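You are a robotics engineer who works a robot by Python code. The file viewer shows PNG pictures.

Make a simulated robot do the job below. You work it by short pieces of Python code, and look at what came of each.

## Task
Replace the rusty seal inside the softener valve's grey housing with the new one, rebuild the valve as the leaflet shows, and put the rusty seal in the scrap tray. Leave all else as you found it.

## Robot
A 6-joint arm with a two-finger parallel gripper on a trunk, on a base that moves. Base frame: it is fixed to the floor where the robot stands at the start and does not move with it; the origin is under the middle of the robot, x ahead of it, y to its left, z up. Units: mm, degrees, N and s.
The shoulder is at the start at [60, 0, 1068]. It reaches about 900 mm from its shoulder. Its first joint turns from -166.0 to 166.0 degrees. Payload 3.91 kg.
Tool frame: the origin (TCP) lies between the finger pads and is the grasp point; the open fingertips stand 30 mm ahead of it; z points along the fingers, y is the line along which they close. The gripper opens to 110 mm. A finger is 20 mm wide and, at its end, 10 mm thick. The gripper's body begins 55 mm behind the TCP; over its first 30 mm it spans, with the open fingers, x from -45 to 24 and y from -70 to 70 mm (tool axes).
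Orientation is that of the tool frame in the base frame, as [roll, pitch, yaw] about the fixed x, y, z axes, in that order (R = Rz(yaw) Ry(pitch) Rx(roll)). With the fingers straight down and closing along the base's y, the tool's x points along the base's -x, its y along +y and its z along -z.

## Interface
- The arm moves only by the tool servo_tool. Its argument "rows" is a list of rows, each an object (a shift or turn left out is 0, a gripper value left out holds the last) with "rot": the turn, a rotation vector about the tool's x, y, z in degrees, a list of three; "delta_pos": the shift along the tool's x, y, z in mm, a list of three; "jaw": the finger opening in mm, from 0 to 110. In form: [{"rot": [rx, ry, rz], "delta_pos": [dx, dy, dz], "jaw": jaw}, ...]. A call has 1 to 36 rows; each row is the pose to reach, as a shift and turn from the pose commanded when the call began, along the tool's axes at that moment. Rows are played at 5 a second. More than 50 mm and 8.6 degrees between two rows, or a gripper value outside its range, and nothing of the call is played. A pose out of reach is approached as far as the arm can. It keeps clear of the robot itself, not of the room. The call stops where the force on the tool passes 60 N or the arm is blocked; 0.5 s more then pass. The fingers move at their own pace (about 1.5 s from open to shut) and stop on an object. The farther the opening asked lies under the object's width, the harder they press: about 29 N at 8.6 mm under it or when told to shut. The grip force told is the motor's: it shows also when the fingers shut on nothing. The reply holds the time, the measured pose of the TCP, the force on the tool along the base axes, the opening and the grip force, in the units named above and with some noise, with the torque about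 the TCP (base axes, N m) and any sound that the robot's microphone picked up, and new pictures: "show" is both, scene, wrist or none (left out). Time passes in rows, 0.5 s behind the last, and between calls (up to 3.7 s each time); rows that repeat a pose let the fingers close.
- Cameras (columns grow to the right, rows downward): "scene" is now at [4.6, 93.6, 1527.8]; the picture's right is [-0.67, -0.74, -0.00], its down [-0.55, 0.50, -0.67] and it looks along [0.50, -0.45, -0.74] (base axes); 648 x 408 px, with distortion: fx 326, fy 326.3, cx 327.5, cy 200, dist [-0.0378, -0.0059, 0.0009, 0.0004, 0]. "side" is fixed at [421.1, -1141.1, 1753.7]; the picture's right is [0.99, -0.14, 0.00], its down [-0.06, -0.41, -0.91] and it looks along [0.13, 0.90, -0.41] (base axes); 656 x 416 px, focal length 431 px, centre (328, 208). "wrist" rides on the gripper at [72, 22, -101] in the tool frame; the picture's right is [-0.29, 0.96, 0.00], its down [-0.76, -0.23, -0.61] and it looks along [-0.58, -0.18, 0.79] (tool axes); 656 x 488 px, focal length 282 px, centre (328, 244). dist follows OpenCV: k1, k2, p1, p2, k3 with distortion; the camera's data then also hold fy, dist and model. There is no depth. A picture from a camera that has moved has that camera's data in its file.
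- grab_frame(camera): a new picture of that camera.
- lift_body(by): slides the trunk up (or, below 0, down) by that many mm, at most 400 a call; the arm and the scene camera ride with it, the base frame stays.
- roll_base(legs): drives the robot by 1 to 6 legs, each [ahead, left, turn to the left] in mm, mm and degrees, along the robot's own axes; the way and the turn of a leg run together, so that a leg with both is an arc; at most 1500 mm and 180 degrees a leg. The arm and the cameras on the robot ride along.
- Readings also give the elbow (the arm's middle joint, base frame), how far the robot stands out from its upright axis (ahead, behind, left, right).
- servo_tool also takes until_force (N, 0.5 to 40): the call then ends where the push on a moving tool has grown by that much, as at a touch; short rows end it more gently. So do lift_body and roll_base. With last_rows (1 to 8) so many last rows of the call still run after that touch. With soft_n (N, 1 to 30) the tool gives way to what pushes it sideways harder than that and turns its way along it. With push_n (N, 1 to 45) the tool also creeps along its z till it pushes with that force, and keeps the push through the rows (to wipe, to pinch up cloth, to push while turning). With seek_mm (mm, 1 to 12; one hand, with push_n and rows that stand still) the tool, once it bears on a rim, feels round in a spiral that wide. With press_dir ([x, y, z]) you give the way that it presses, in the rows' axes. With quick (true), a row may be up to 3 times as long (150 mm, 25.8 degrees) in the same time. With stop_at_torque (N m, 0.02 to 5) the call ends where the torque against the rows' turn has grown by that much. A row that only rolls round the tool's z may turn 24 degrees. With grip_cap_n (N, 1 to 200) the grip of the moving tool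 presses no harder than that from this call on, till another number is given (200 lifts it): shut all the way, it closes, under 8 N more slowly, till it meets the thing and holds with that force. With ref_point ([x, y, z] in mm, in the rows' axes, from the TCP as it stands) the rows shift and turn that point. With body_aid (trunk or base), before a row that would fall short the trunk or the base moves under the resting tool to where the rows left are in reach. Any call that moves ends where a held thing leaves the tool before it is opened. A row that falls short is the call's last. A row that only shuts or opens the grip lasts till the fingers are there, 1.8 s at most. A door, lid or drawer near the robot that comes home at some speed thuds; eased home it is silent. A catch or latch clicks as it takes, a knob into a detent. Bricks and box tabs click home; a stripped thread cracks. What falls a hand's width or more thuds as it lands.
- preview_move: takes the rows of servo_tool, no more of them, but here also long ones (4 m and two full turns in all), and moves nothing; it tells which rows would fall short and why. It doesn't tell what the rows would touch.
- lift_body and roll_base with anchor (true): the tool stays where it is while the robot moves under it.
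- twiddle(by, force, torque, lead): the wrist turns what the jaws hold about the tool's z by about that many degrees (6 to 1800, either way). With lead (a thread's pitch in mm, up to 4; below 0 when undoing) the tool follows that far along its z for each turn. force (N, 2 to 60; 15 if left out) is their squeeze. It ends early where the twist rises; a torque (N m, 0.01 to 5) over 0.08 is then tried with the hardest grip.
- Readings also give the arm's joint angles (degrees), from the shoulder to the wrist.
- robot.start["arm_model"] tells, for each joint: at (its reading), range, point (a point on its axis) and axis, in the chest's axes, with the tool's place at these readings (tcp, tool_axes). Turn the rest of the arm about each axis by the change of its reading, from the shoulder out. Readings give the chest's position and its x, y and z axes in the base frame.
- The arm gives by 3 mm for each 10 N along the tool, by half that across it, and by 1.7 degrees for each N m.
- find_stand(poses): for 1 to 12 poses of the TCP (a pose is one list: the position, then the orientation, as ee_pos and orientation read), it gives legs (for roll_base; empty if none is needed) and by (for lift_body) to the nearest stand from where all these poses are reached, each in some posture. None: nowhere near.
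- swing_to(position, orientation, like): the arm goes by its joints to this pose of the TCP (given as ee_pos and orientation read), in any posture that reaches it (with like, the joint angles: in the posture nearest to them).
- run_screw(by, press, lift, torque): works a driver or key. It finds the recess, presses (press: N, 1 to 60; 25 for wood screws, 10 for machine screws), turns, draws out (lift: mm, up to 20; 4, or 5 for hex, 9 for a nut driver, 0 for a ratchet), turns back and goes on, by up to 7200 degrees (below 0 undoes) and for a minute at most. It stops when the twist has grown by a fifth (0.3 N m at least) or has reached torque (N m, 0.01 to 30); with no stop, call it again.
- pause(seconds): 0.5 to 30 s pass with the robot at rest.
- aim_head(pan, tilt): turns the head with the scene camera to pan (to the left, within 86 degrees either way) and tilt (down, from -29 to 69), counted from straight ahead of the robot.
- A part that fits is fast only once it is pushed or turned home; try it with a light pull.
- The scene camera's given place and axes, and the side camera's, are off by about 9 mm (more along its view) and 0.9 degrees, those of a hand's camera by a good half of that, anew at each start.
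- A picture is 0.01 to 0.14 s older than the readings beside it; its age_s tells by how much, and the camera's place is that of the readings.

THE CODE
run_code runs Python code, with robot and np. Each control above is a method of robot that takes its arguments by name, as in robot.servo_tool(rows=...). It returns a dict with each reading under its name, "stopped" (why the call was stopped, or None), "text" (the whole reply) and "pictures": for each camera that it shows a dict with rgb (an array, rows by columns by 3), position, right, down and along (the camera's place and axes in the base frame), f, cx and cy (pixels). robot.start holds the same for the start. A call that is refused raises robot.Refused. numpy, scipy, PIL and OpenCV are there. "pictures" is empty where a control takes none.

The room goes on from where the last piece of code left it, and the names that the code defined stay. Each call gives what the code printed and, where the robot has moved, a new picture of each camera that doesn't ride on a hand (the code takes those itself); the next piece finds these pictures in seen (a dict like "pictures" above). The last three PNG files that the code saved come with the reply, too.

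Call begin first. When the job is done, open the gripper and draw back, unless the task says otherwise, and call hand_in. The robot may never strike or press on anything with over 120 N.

Request:
begin()

```text
The code runs in /workdir/runs/start0.
time: 0.0
ee_pos: [196.9, -381.8, 1144.7]
orientation: [-179.9, 0.0, -180.0]
wrist_force: [-0.9, -0.1, -0.6]
wrist_torque: [0.05, 0.01, -0.01]
opening: 110.0
grip_force: 0.1
joint angles: [70.2, 17.0, 0.0, 80.9, 0.0, 82.1, -70.2]
elbow: [88.2, -72.8, 1423.9]
trunk travel left (down, up): [-508.0, 82.0]
robot x, y, heading: [2.3, -1.8, -0.3]
stands out: [296.0, 296.0, 296.0, 453.0]
chest position: [-0.1, 0.6, 1068.4]
chest axes: [[1.0, 0.0, 0.0], [0.0, 1.0, 0.0003], [0.0, -0.0003, 1.0]]
head pan, tilt: [-42.2, 48.0]
at 0 s; pictures: scene, side
```

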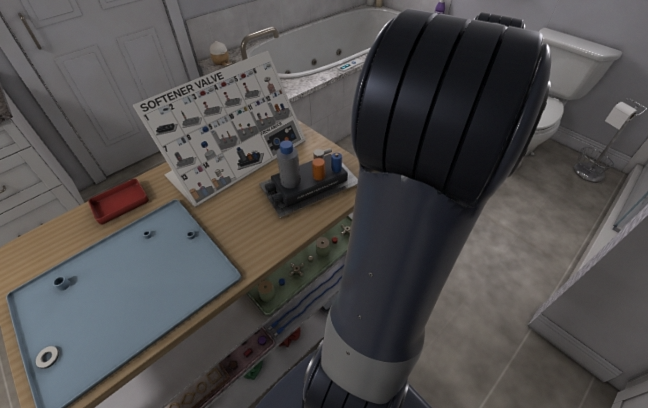

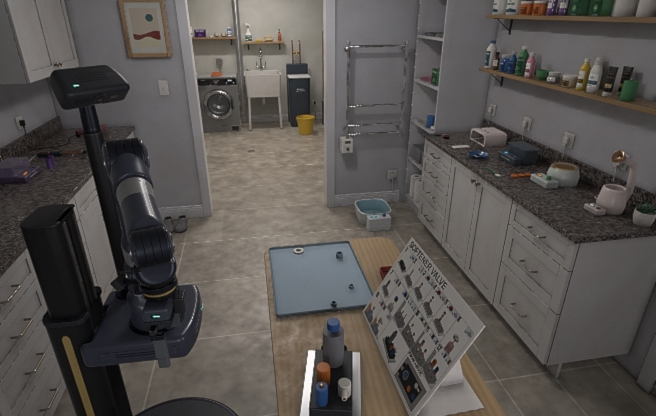

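```python
import pprint
s=robot.start
for k,v in s.items():
    if k!='pictures': print(k, v)
for k,p in s['pictures'].items():
    print(k,{a:(b if a!='rgb' else b.shape) for a,b in p.items()})
from PIL import Image
im=Image.fromarray(s['pictures']['scene']['rgb']); im.crop((110,30,390,240)).resize((1400,1050),Image.LANCZOS).save('a.png')
r=robot.grab_frame(camera='wrist')
Image.fromarray(r['pictures']['wrist']['rgb']).save('b.png')
print([x for x in dir(robot) if not x.startswith('_')])
```

```text
stopped None
text time: 0.0
ee_pos: [196.9, -381.8, 1144.7]
orientation: [-179.9, 0.0, -180.0]
wrist_force: [-0.9, -0.1, -0.6]
wrist_torque: [0.05, 0.01, -0.01]
opening: 110.0
grip_force: 0.1
joint angles: [70.2, 17.0, 0.0, 80.9, 0.0, 82.1, -70.2]
elbow: [88.2, -72.8, 1423.9]
trunk travel left (down, up): [-508.0, 82.0]
robot x, y, heading: [2.3, -1.8, -0.3]
stands out: [296.0, 296.0, 296.0, 453.0]
chest position: [-0.1, 0.6, 1068.4]
chest axes: [[1.0, 0.0, 0.0], [0.0, 1.0, 0.0003], [0.0, -0.0003, 1.0]]
head pan, tilt: [-42.2, 48.0]
time 0.0
ee_pos [196.9, -381.8, 1144.7]
orientation [-179.9, 0.0, -180.0]
wrist_force [-0.9, -0.1, -0.6]
wrist_torque [0.05, 0.01, -0.01]
opening 110.0
grip_force 0.1
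joint angles [70.2, 17.0, 0.0, 80.9, 0.0, 82.1, -70.2]
elbow [88.2, -72.8, 1423.9]
trunk travel left (down, up) [-508.0, 82.0]
robot x, y, heading [2.3, -1.8, -0.3]
stands out [296.0, 296.0, 296.0, 453.0]
chest position [-0.1, 0.6, 1068.4]
chest axes [[1.0, 0.0, 0.0], [0.0, 1.0, 0.0003], [0.0, -0.0003, 1.0]]
head pan, tilt [-42.2, 48.0]
arm_model {'at': [70.24, 17.0, 0.0, 80.86, -0.01, 82.13, -70.23], 'range': [[-164.0, 164.0], [-84.0, 118.0], [0.0, 0.0], [2.0, 152.0], [-164.0, 164.0], [-115.0, 115.0], [-172.0, 172.0]], 'point': [[60.0, 0.3, -165.5], [60.0, 0.3, 0.2], [70.8, -29.7, 104.6], [86.3, -72.7, 357.0], [120.9, -169.1, 312.6], [197.5, -382.1, 281.5], [197.4, -382.1, 211.5]], 'axis': [[0.0, -0.0003, -1.0], [0.9411, 0.3381, -0.0001], [0.0, 0.0, 0.0], [0.9411, 0.3381, -0.0001], [0.3349, -0.9323, -0.1365], [0.9411, 0.3381, -0.0002], [-0.0001, -0.0004, -1.0]], 'slides': [False, False, False, False, False, False, False], 'tcp': [197.4, -382.2, 76.5], 'tool_axes': [[-1.0, 0.0001, 0.0001], [0.0001, 1.0, -0.0004], [-0.0001, -0.0004, -1.0]]}
scene {'position': array([   4.6,   93.6, 1527.8]), 'right': array([-6.722e-01, -7.404e-01, -2.000e-04]), 'down': array([-0.5505,  0.5   , -0.6685]), 'along': array([ 0.4951, -0.4492, -0.7437]), 'f': 326.0, 'cx': 327.5, 'cy': 200.0, 'fy': 326.3, 'dist': array([-0.0378, -0.0059,  0.0009,  0.0004,  0.    ]), 'model': 'radial', 'age_s': 0.031, 'rgb': (408, 648, 3)}
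wrist {'position': array([ 125.7, -360.1, 1244.3]), 'right': array([ 2.899e-01,  9.570e-01, -3.000e-04]), 'down': array([ 0.7606, -0.2301,  0.6072]), 'along': array([ 0.581 , -0.1762, -0.7946]), 'f': 281.5, 'cx': 328.0, 'cy': 244.0, 'age_s': 0.048, 'rgb': (488, 656, 3)}
side {'position': array([  421.1, -1141.1,  1753.7]), 'right': array([ 0.9899, -0.1417,  0.    ]), 'down': array([-0.0587, -0.4103, -0.91  ]), 'along': array([ 0.1289,  0.9009, -0.4145]), 'f': 430.6, 'cx': 328.0, 'cy': 208.0, 'age_s': 0.112, 'rgb': (416, 656, 3)}
['Refused', 'start']
at 0 s; pictures: a.png, b.png
```

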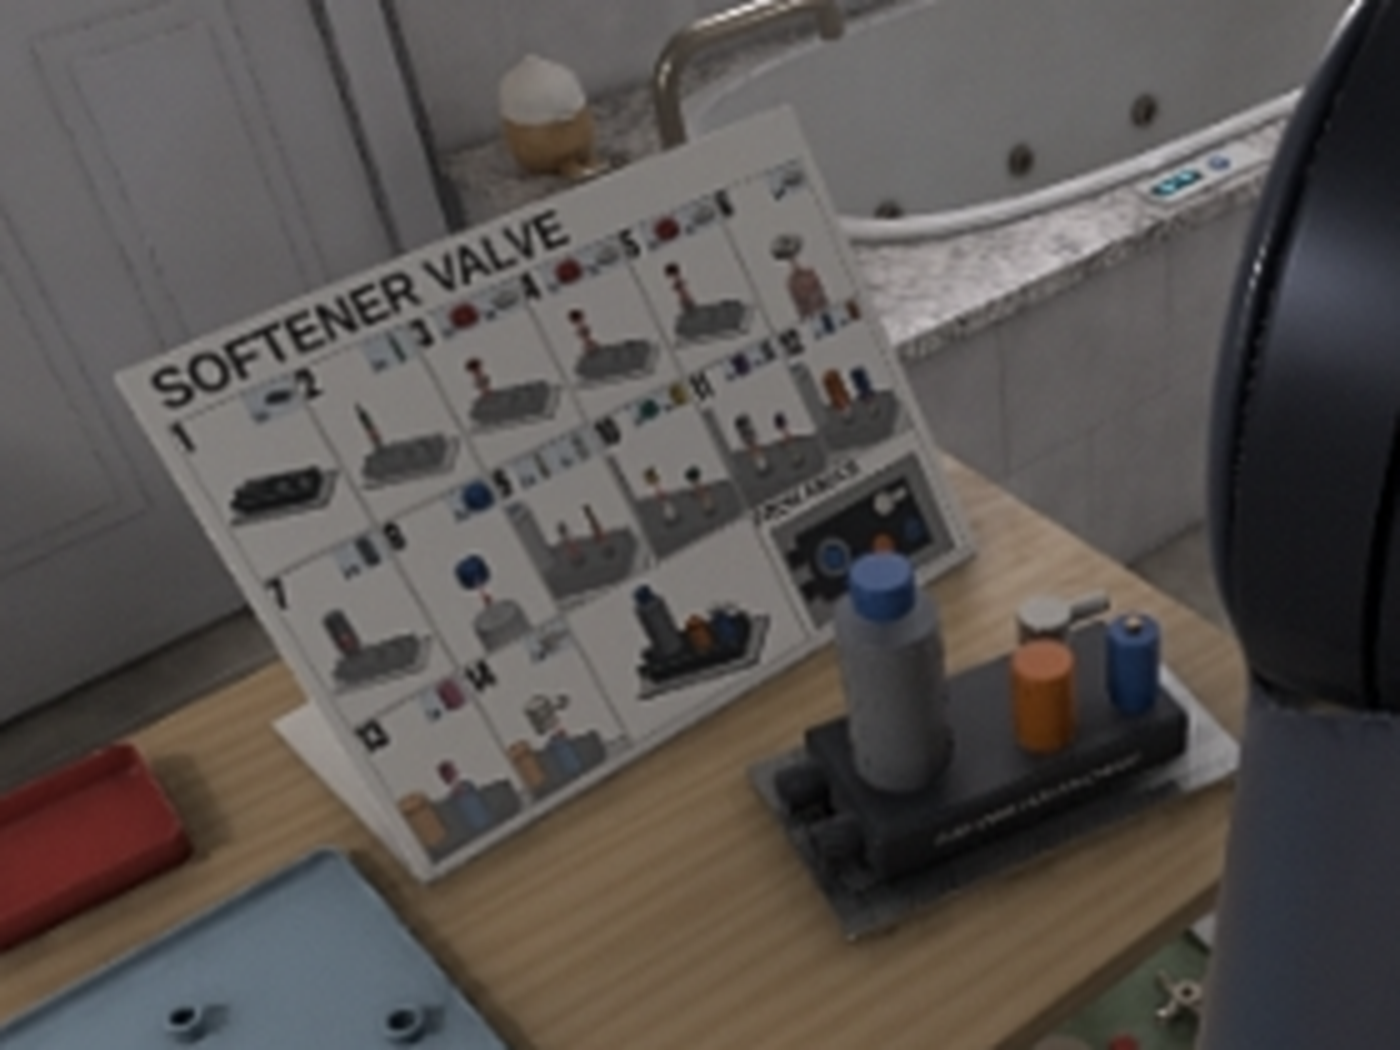

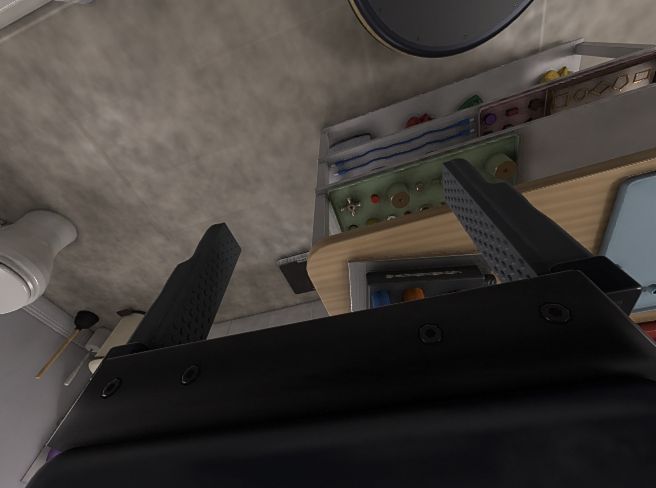

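```python
import cv2
from scipy.spatial.transform import Rotation as Rot
np.set_printoptions(precision=2,suppress=True,linewidth=160)
def ray(p,u,v):
    if 'dist' in p and p['dist'] is not None:
        K=np.array([[p['f'],0,p['cx']],[0,p.get('fy',p['f']),p['cy']],[0,0,1.]])
        x,y=cv2.undistortPoints(np.array([[[u,v]]],float),K,np.array(p['dist'],float))[0,0]
    else:
        x,y=(u-p['cx'])/p['f'],(v-p['cy'])/p['f']
    d=x*np.array(p['right'])+y*np.array(p['down'])+np.array(p['along'])
    return np.array(p['position'],float),d/np.linalg.norm(d)
def proj(p,X):
    X=np.atleast_2d(np.array(X,float))-p['position']
    c=np.stack([X@p['right'],X@p['down'],X@p['along']],1)
    x=c[:,0]/c[:,2];y=c[:,1]/c[:,2]
    if 'dist' in p and p['dist'] is not None:
        k1,k2,p1,p2,k3=p['dist'];r2=x*x+y*y;f=1+k1*r2+k2*r2**2+k3*r2**3
        x,y=x*f+2*p1*x*y+p2*(r2+2*x*x),y*f+p1*(r2+2*y*y)+2*p2*x*y
    return np.stack([p['f']*x+p['cx'],p.get('fy',p['f'])*y+p['cy']],1)
def tri(obs):
    A=np.zeros((3,3));b=np.zeros(3);rs=[ray(*o) for o in obs]
    for o,d in rs:
        M=np.eye(3)-np.outer(d,d);A+=M;b+=M@o
    X=np.linalg.solve(A,b)
    return X,[round(float(np.linalg.norm(np.cross(X-o,d))),1) for o,d in rs]
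def onz(p,u,v,z):
    o,d=ray(p,u,v);return o+d*(z-o[2])/d[2]
def save(p,name,box=None,k=2):
    im=Image.fromarray(p['rgb'] if isinstance(p,dict) else p)
    if box: im=im.crop(box)
    im.resize((int(im.width*k),int(im.height*k)),Image.LANCZOS).save(name)
S0=s['pictures']['scene'];D0=s['pictures']['side']
for n,a,b in [('cap',(286.5,145),(333,324)),('seal',(48,356),(298,250)),('leafTL',(133,105),(412,237)),('leafTR',(268,51),(486,326)),('orange',(318.5,162),(323,367)),('holder1',(61,281),(339,254)),('holder2',(147,233),(350,286)),('holder3',(191,234),(334,303)),('leafBL',(195,206),(362,312))]:
    print(n,tri([(S0,*a),(D0,*b)]))
save(D0,'a.png',(240,220,520,416),5)
```

```text
cap (array([ 556.52, -263.81, 1016.14]), [4.5, 4.5])
seal (array([512.97, 381.46, 869.88]), [4.5, 4.5])
leafTL (array([ 840.04,  -18.04, 1112.09]), [9.7, 9.7])
leafTR (array([ 871.32, -438.04, 1108.07]), [11.4, 11.4])
orange (array([ 519.44, -334.27,  942.75]), [5.8, 5.8])
holder1 (array([670.2 , 314.48, 875.67]), [5.8, 5.8])
holder2 (array([676.18, 109.36, 865.51]), [4.4, 4.4])
holder3 (array([604.26,  26.1 , 859.95]), [6.3, 6.3])
leafBL (array([689.32, -27.07, 854.63]), [5.8, 5.8])
at 0 s; pictures: a.png
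```

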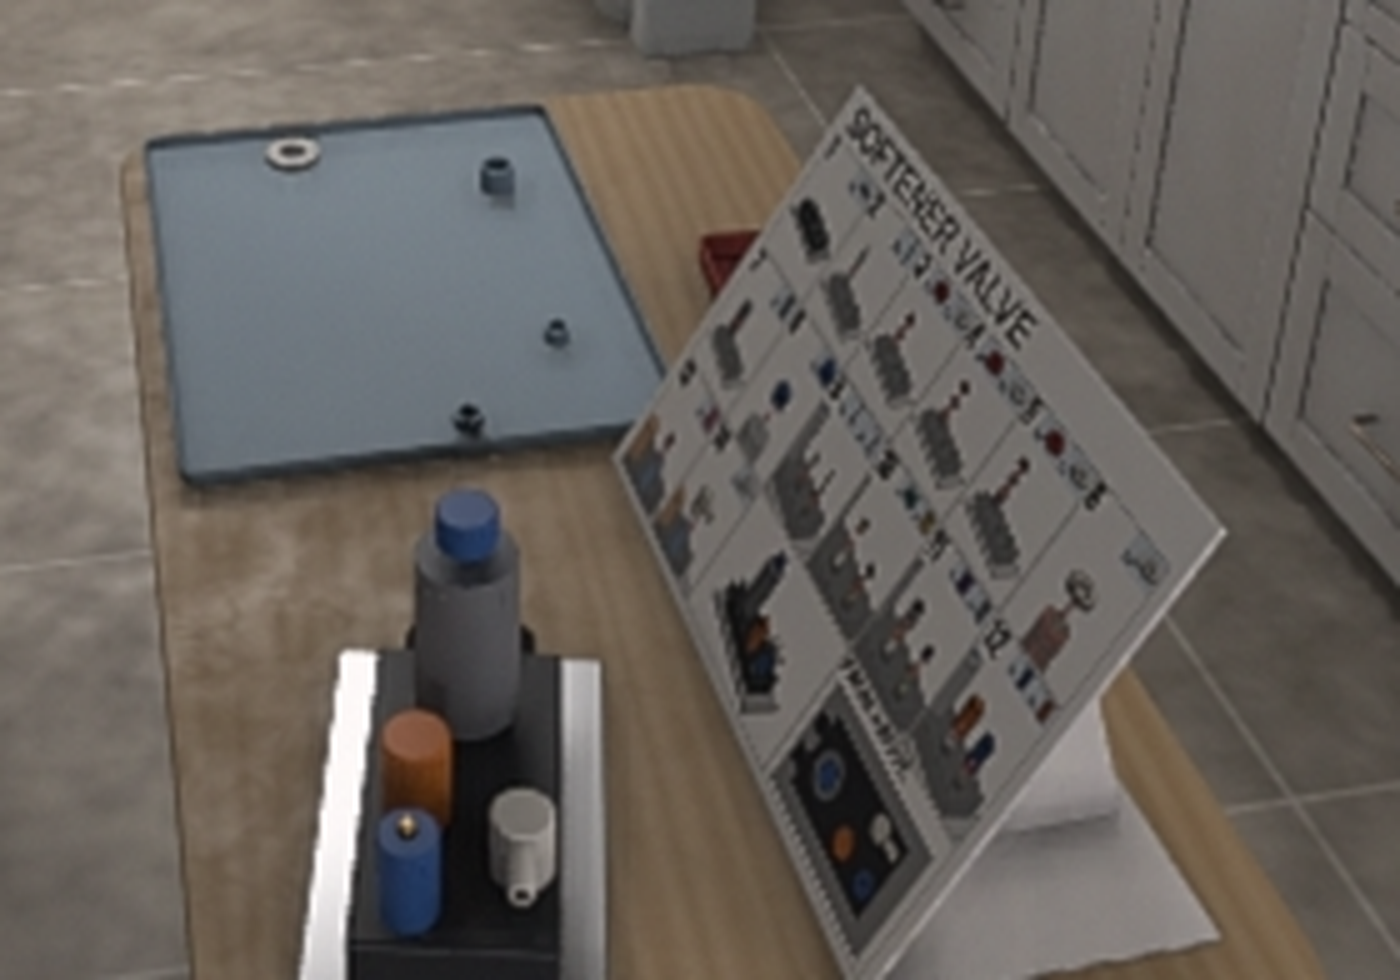

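```python
last={'r':r}
def RM(o): return Rot.from_euler('xyz',o,degrees=True).as_matrix()
def pose(r=None):
    r=r or last['r']; return np.array(r['ee_pos'],float),RM(r['orientation'])
def brief(r):
    print('t',r['time'],'pos',r['ee_pos'],'ori',r['orientation'],'F',r['wrist_force'],'T',r['wrist_torque'],'open',r['opening'],'grip',r['grip_force'],'stop',r['stopped'])
    ex=[l for l in r['text'].split('\n') if l.split(':')[0] not in ('time','ee_pos','orientation','wrist_force','wrist_torque','opening','grip_force','joint angles','elbow','trunk travel left (down, up)','robot x, y, heading','stands out','chest position','chest axes','head pan, tilt')]
    if ex: print('   ',ex)
def mkrows(P,R,step=30,rstep=6,jaw=None,frm=None,hold=0):
    p0,R0=frm or pose()
    d=R0.T@(np.array(P,float)-p0); rv=Rot.from_matrix(R0.T@R).as_rotvec(degrees=True)
    n=int(max(1,np.ceil(np.linalg.norm(d)/step),np.ceil(np.linalg.norm(rv)/rstep)))
    rows=[]
    for i in list(range(1,n+1))+[n]*hold:
        row={'delta_pos':[float(x) for x in d*i/n],'rot':[float(x) for x in rv*i/n]}
        if jaw is not None: row['jaw']=float(jaw)
        rows.append(row)
    return rows
def servo(rows,quiet=False,**kw):
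    r=robot.servo_tool(rows=rows,**kw); last['r']=r
    if not quiet or r['stopped']: brief(r)
    return r
def move(P,R=None,step=30,rstep=6,jaw=None,hold=0,quiet=False,**kw):
    if R is None: R=pose()[1]
    while True:
        rows=mkrows(P,R,step,rstep,jaw,hold=hold)
        if len(rows)<=36: return servo(rows,quiet=quiet,**kw)
        r=servo(rows[:30],quiet=True,**kw)
        if r['stopped']: return r
def grab(cam='wrist'):
    r=robot.grab_frame(camera=cam)
    if 'ee_pos' in r: last['r']=r
    return r['pictures'][cam]
def Rz(a): return Rot.from_euler('z',a,degrees=True).as_matrix()
def Ry(a): return Rot.from_euler('y',a,degrees=True).as_matrix()
def Rx(a): return Rot.from_euler('x',a,degrees=True).as_matrix()
RD=np.diag([-1.,1,-1])
CAM=np.array([72,22,-101.])
def Rt(yaw=0,tilt=0): return Rz(yaw)@Ry(-tilt)@RD
R1=Rt(-4,38)
print(R1)
camP=np.array([780,-200,1000])+270*np.array([-0.84,-0.05,0.54])
P1=camP-R1@CAM
print(P1)
print(robot.preview_move(rows=mkrows(P1,R1))['text'])
```

```text
[[-0.79  0.07  0.61]
 [ 0.05  1.   -0.04]
 [-0.62  0.   -0.79]]
[ 670.29 -243.74 1110.54]
Traceback (most recent call last):
  File "code3", line 46, in <module>
    print(robot.preview_move(rows=mkrows(P1,R1))['text'])
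                                  ~~~~~~^^^^^^^
  File "code3", line 11, in mkrows
    p0,R0=frm or pose()
                 ~~~~^^
  File "code3", line 5, in pose
    r=r or last['r']; return np.array(r['ee_pos'],float),RM(r['orientation'])
                                      ~^^^^^^^^^^
KeyError: 'ee_pos'
at 0 s; pictures: none, as the robot has not moved
```

```python
last['r']=s
print(robot.preview_move(rows=mkrows(P1,R1))['text'])
r=move(P1,R1,hold=2)
w=grab(); save(w,'a.png',k=2)
print(r['joint angles'])
```

```text
every row is in reach
t 4.8 pos [670.2, -244.5, 1109.9] ori [179.6, 38.0, 175.5] F [-0.2, 1.2, 0.3] T [-0.01, -0.01, 0.02] open 110.0 grip 0.0 stop None
    ['mean force: [-0.1, 0.0, 0.16]', "joints allow a turn about the tool's z of: [200.0, -140.0]"]
[26.0, 40.4, 0.0, 60.4, 19.3, 44.9, -31.3]
at 5 s; pictures: scene, side, a.png
```

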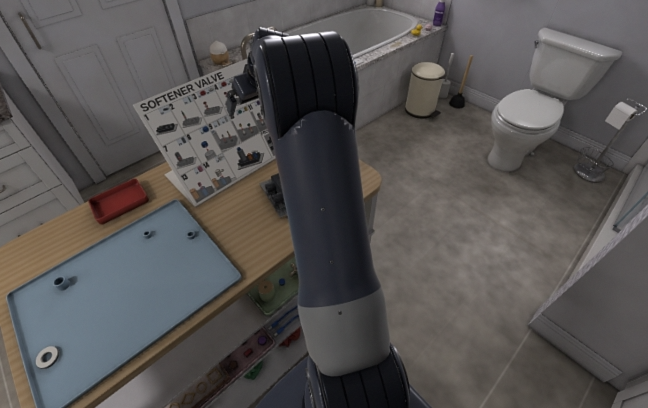

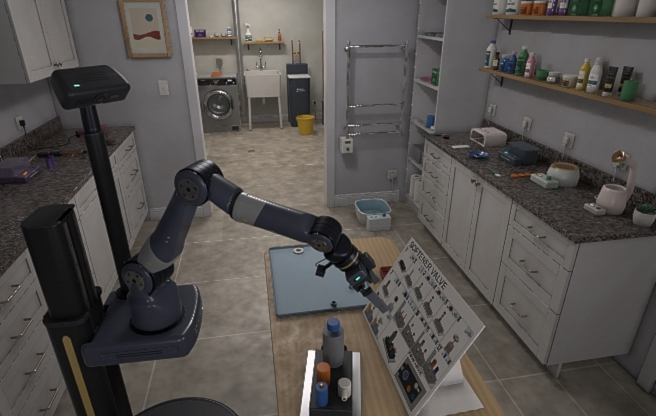

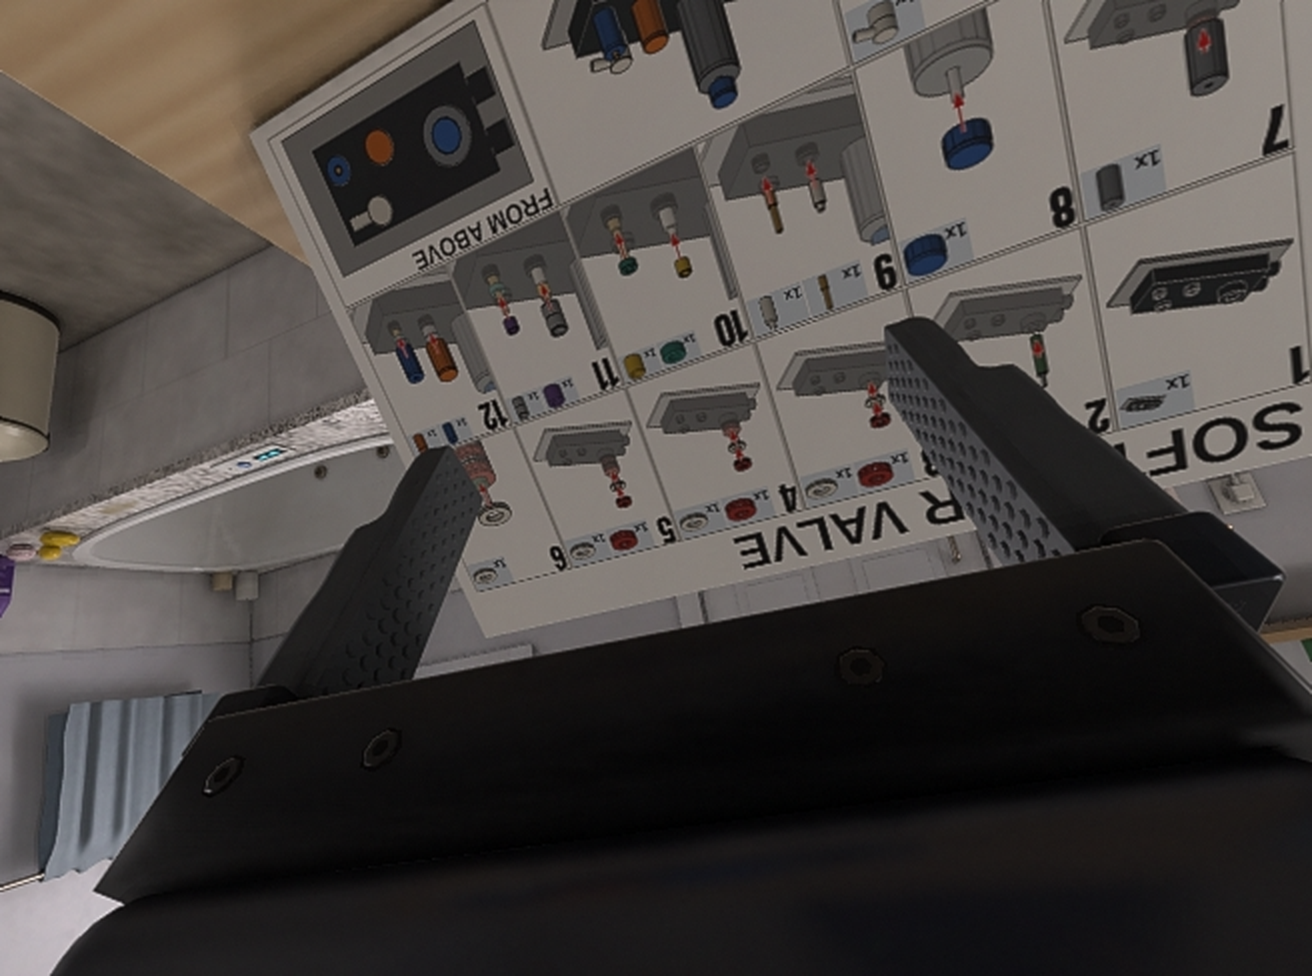

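```python
TL=np.array([840,-18,1112.]);TR=np.array([871,-438,1108.]);BL=np.array([689,-27,855.])
lu=(TR-TL)/np.linalg.norm(TR-TL);lv=BL-TL;lv-=lu*(lv@lu);lv/=np.linalg.norm(lv);ln=np.cross(lv,lu)
print(ln)
def rect(p,O,eu,ev,u0,u1,v0,v1,k=5):
    U,V=np.meshgrid(np.arange(u0,u1,1/k),np.arange(v0,v1,1/k))
    X=O+U.reshape(-1,1)*eu+V.reshape(-1,1)*ev
    q=proj(p,X).astype(np.float32).reshape(U.shape+(2,))
    return cv2.remap(p['rgb'],q[...,0],q[...,1],cv2.INTER_CUBIC)
def bright(a,g=1.6): return np.clip(a.astype(float)*g,0,255).astype(np.uint8)
R2=Rt(4,45)
L=[]
for i,(u,v) in enumerate([(310,75),(170,75),(80,130)]):
    c=TL+lu*u+lv*v+ln*185
    P=c-R2@CAM
    tip=P+R2[:,2]*30
    print('tip dist',(tip-TL)@ln,P,c)
    r=move(P,R2,hold=2)
    w=grab();L.append(w)
    Image.fromarray(bright(rect(w,TL,lu,lv,u-130,u+130,v-80,v+100,5))).save('abc'[i]+'.png')
```

```text
[-0.86 -0.07  0.51]
tip dist 40.31447839846635 [ 789.46 -355.37 1117.74] [ 665.9  -341.96 1138.25]
t 6.4 pos [775.7, -341.5, 1119.9] ori [-179.7, 44.2, -176.8] F [-0.6, 0.3, 0.3] T [-0.03, 0.0, 0.0] open 110.0 grip 0.0 stop None
    ['out of reach, approached as far as the arm can: row 6 (row 6: joint 3 at its end (1 is at the shoulder); short by 21.0 mm and 1.0 degrees)', "joints allow a turn about the tool's z of: [200.0, -130.0]"]
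tip dist 40.31447839846646 [ 779.16 -215.76 1119.07] [ 655.59 -202.34 1139.58]
t 7.8 pos [775.2, -216.0, 1116.9] ori [-179.8, 45.1, -176.1] F [-0.3, 0.3, -0.6] T [0.0, 0.02, -0.02] open 110.0 grip 0.1 stop None
    ['mean force: [-0.08, 0.37, -0.23]', "joints allow a turn about the tool's z of: [200.0, -130.0]"]
tip dist 40.31447839846641 [ 744.68 -127.61 1072.53] [ 621.11 -114.2  1093.03]
t 9.1 pos [746.7, -124.9, 1073.5] ori [-179.8, 45.0, -175.5] F [-0.3, -0.5, 0.4] T [0.0, -0.02, 0.0] open 110.0 grip 0.0 stop None
    ['mean force: [-0.51, 0.35, 0.07]', "joints allow a turn about the tool's z of: [200.0, -130.0]"]
at 9 s; pictures: scene, side, a.png, b.png, c.png
```

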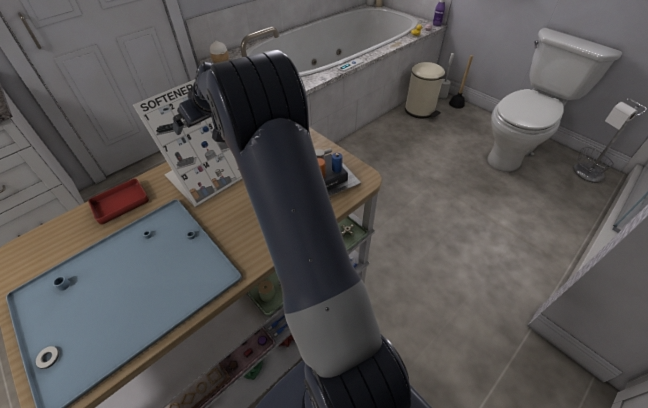

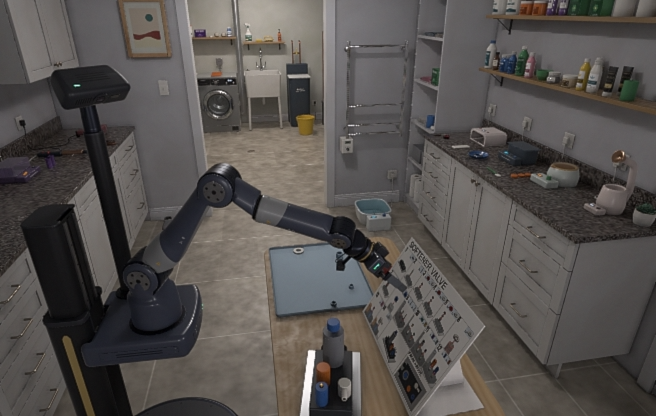

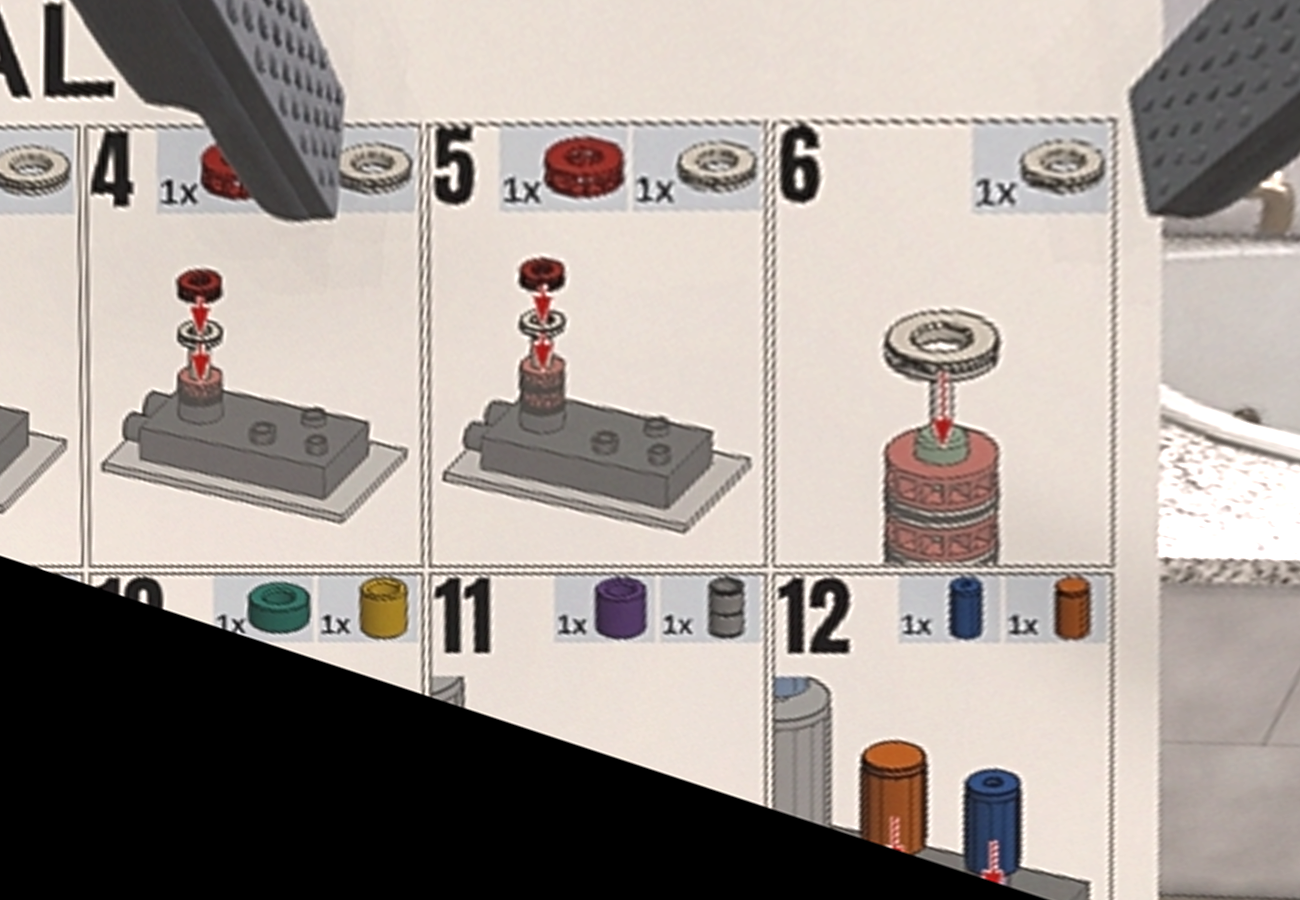

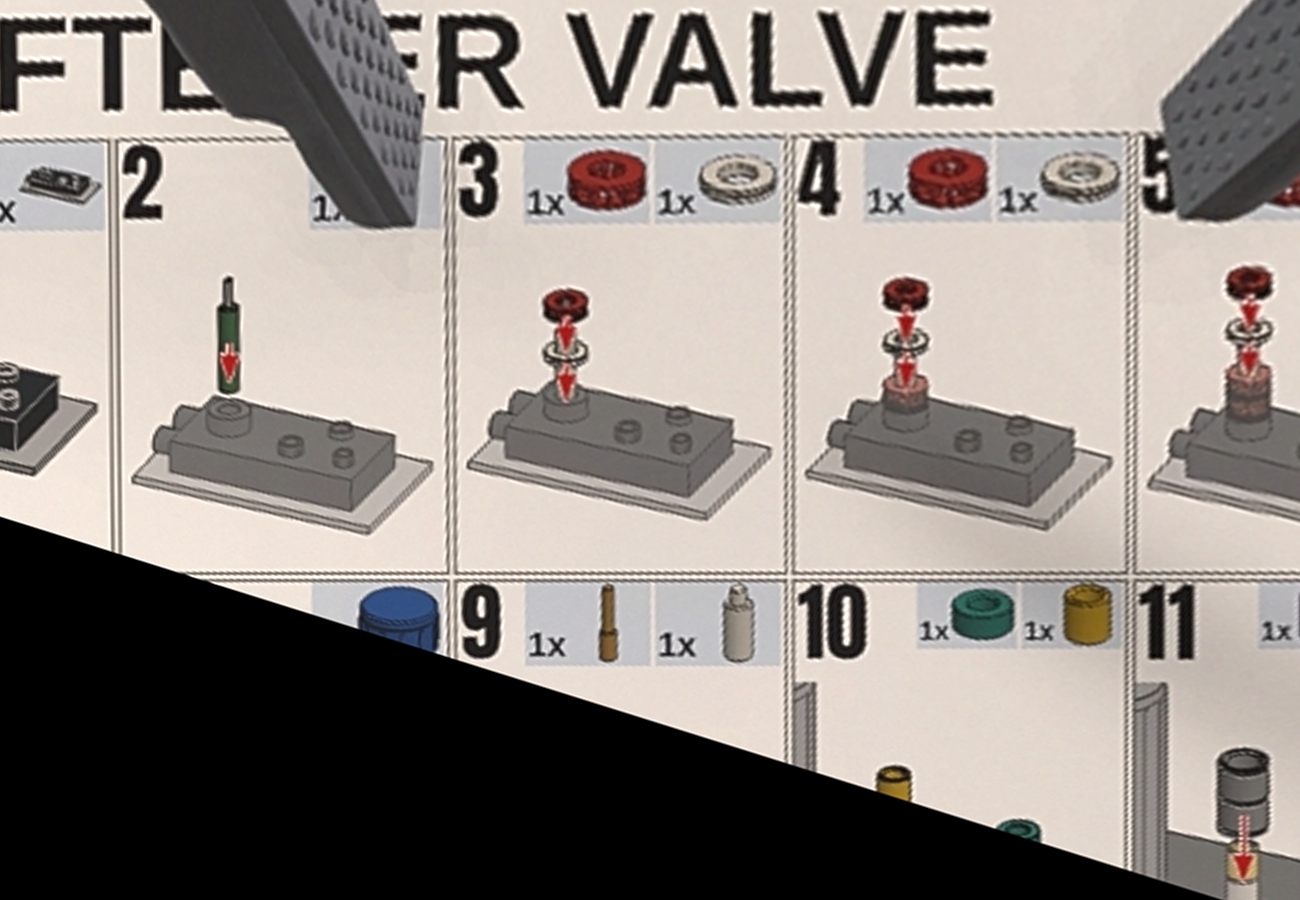

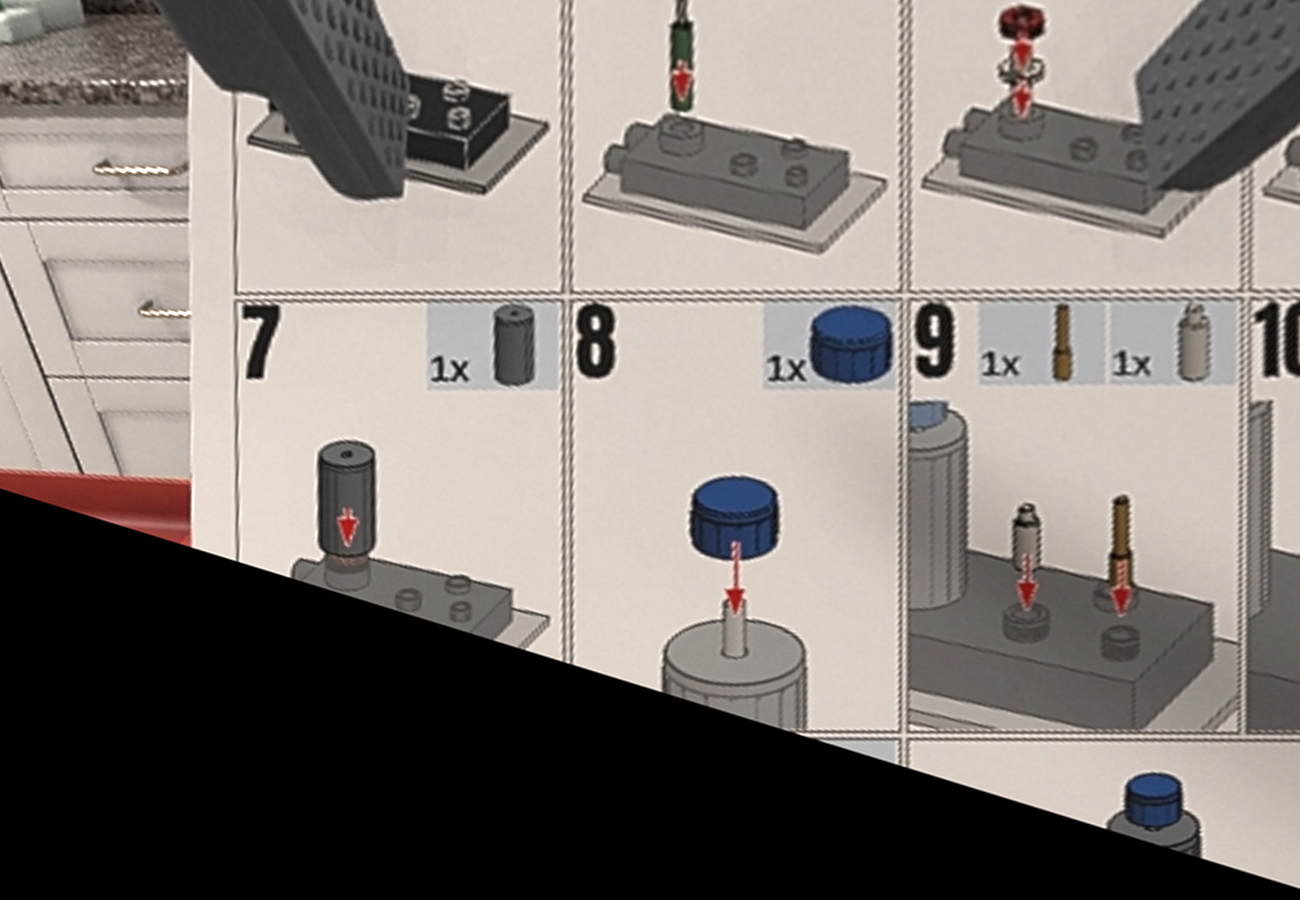

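```python
R3=Rt(4,30)
c=TL+lu*100+lv*200+ln*230
P=c-R3@CAM;print(P,c,(P+R3[:,2]*30-TL)@ln)
r=move(P,R3,hold=2)
w=grab();L.append(w)
Image.fromarray(bright(rect(w,TL,lu,lv,0,300,120,310,4.5),1.4)).save('a.png')
r=move([500,-180,1110],Rt(0,0),hold=2)
w=grab();L.append(w);save(w,'b.png',k=2)
```

```text
[ 662.59 -153.33 1003.87] [ 548.47 -139.25 1055.34] 80.71383512481142
t 10.4 pos [659.1, -154.0, 1002.2] ori [179.5, 30.1, -176.1] F [-0.4, 0.4, 0.2] T [-0.02, 0.0, -0.03] open 110.0 grip 0.1 stop None
    ['mean force: [-0.33, 0.0, -0.27]', "joints allow a turn about the tool's z of: [200.0, -140.0]"]
t 12.8 pos [501.5, -179.7, 1112.9] ori [-179.9, 0.2, -180.0] F [-0.2, -0.3, -0.2] T [0.01, 0.04, 0.0] open 110.0 grip 0.0 stop None
    ['mean force: [-0.25, -0.09, 0.15]', "joints allow a turn about the tool's z of: [190.0, -150.0]"]
at 13 s; pictures: scene, side, a.png, b.png
```

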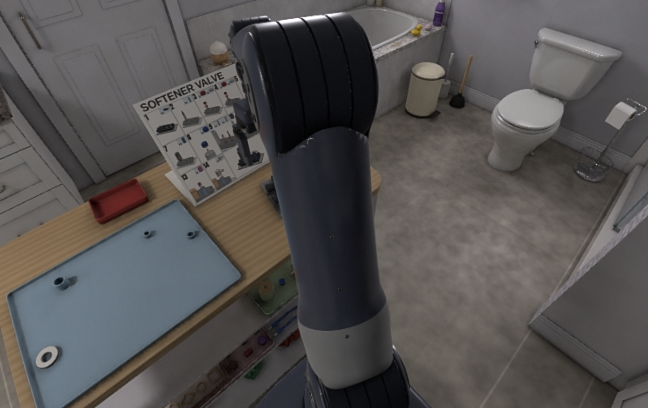

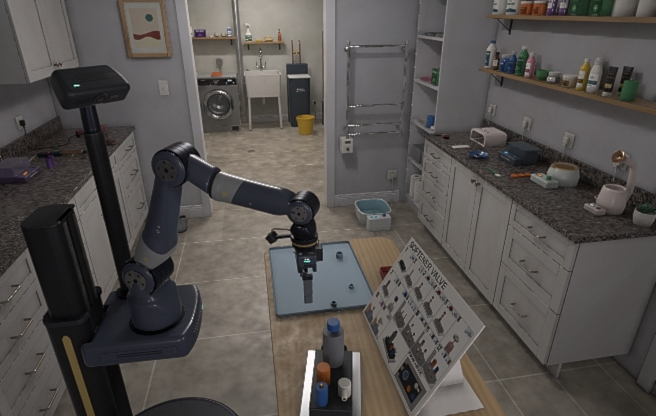

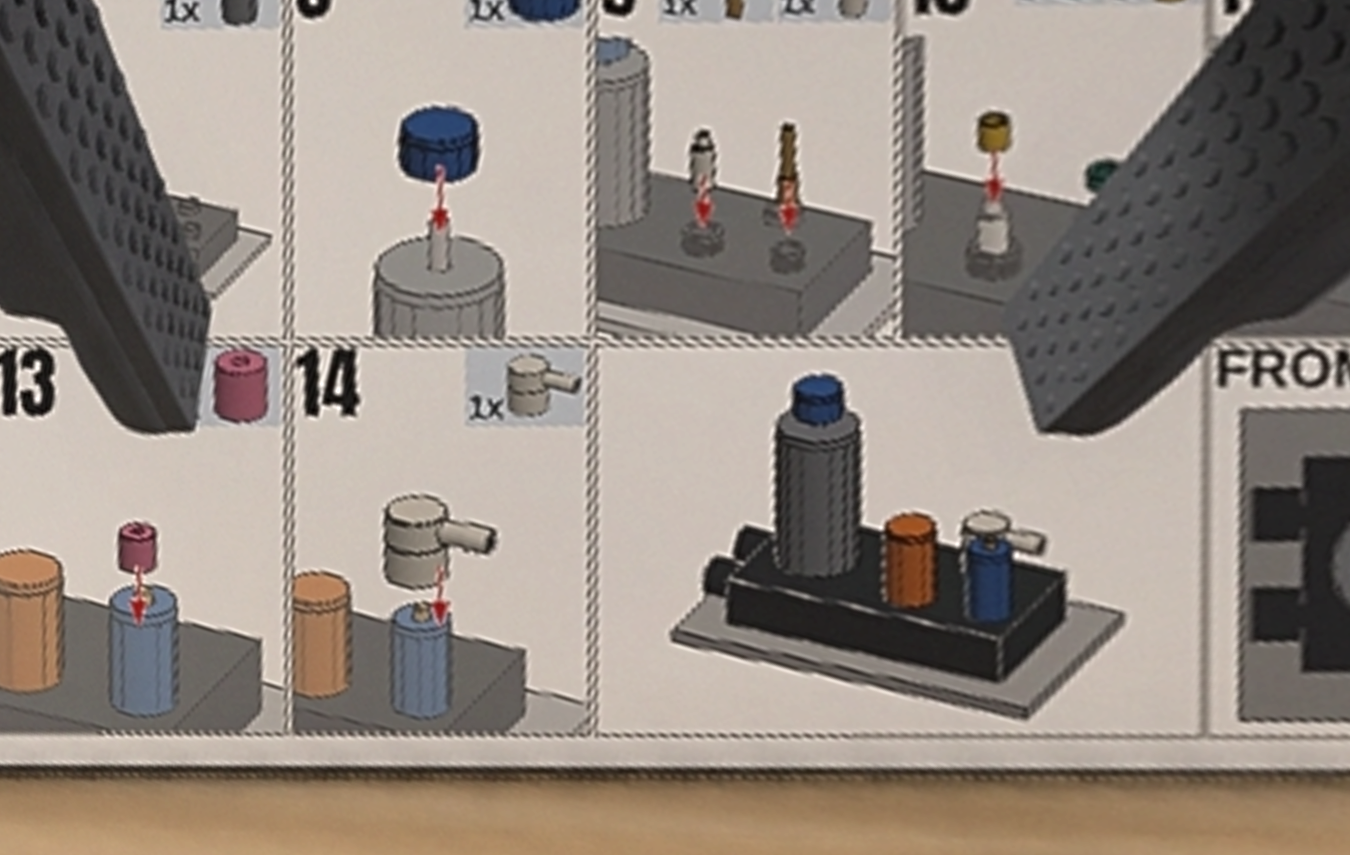

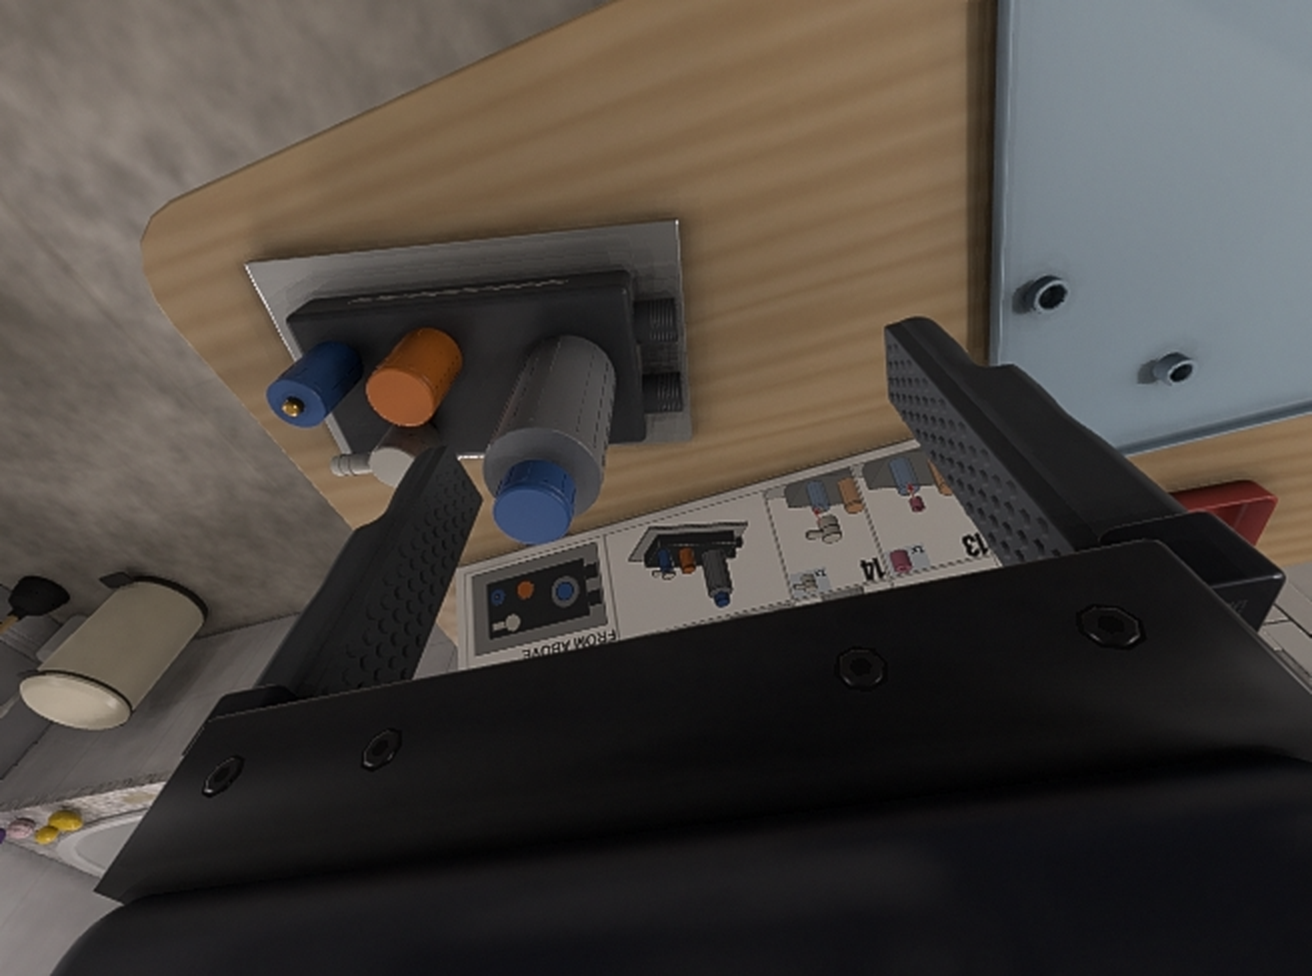

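```python
V=[]
def view(P,R,**kw):
    r=move(P,R,hold=3,quiet=True,**kw)
    r=servo([{},{}],quiet=True,show='wrist')
    w=dict(r['pictures']['wrist']);w['p'],w['R']=pose(r)
    print(w['p'],r['orientation'],'cam in tool',w['R'].T@(w['position']-w['p']))
    return w
for P,R in [([550,-280,1085],Rt(0)),([560,-290,1085],Rt(60)),([550,-300,1085],Rt(120)),([550,-290,1085],Rt(30)),([550,-280,1085],Rt(-60)),([540,-290,1085],Rt(-120)),([600,-270,1090],Rt(-20,20)),([560,-270,1150],Rt(0,0))]:
    V.append(view(P,R))
def sheet(ims,cols):
    h,w=ims[0].shape[:2];rows=-(-len(ims)//cols)
    o=np.zeros((h*rows,w*cols,3),np.uint8)
    for i,a in enumerate(ims): o[i//cols*h:i//cols*h+h,i%cols*w:i%cols*w+w]=a
    return o
Image.fromarray(sheet([v['rgb'][:370] for v in V[:4]],2)).save('a.png')
Image.fromarray(sheet([v['rgb'][:370] for v in V[4:]],2)).save('b.png')
```

```text
[ 550.9 -284.6 1080.3] [-179.9, 0.1, 180.0] cam in tool [  71.92   20.82 -100.56]
[ 560.6 -285.8 1086.3] [179.6, -0.2, -120.2] cam in tool [  73.04   21.22 -100.3 ]
[ 548.9 -301.  1086.1] [179.8, -0.1, -60.0] cam in tool [  71.8   21.5 -100.9]
[ 550.8 -290.9 1085.3] [-179.8, 0.2, -149.7] cam in tool [  70.66   22.03 -100.32]
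[ 548.9 -278.7 1083.8] [179.7, -0.4, 119.9] cam in tool [  72.92   21.98 -100.78]
[ 541.4 -291.1 1085.6] [-179.9, 0.4, 60.1] cam in tool [  71.84   21.67 -101.04]
[ 600.8 -268.9 1090. ] [179.7, 20.2, 159.8] cam in tool [  71.48   21.72 -100.99]
[ 561.7 -270.  1150.7] [179.9, 0.0, 180.0] cam in tool [  73.1    20.08 -101.57]
at 41 s; pictures: scene, side, a.png, b.png
```

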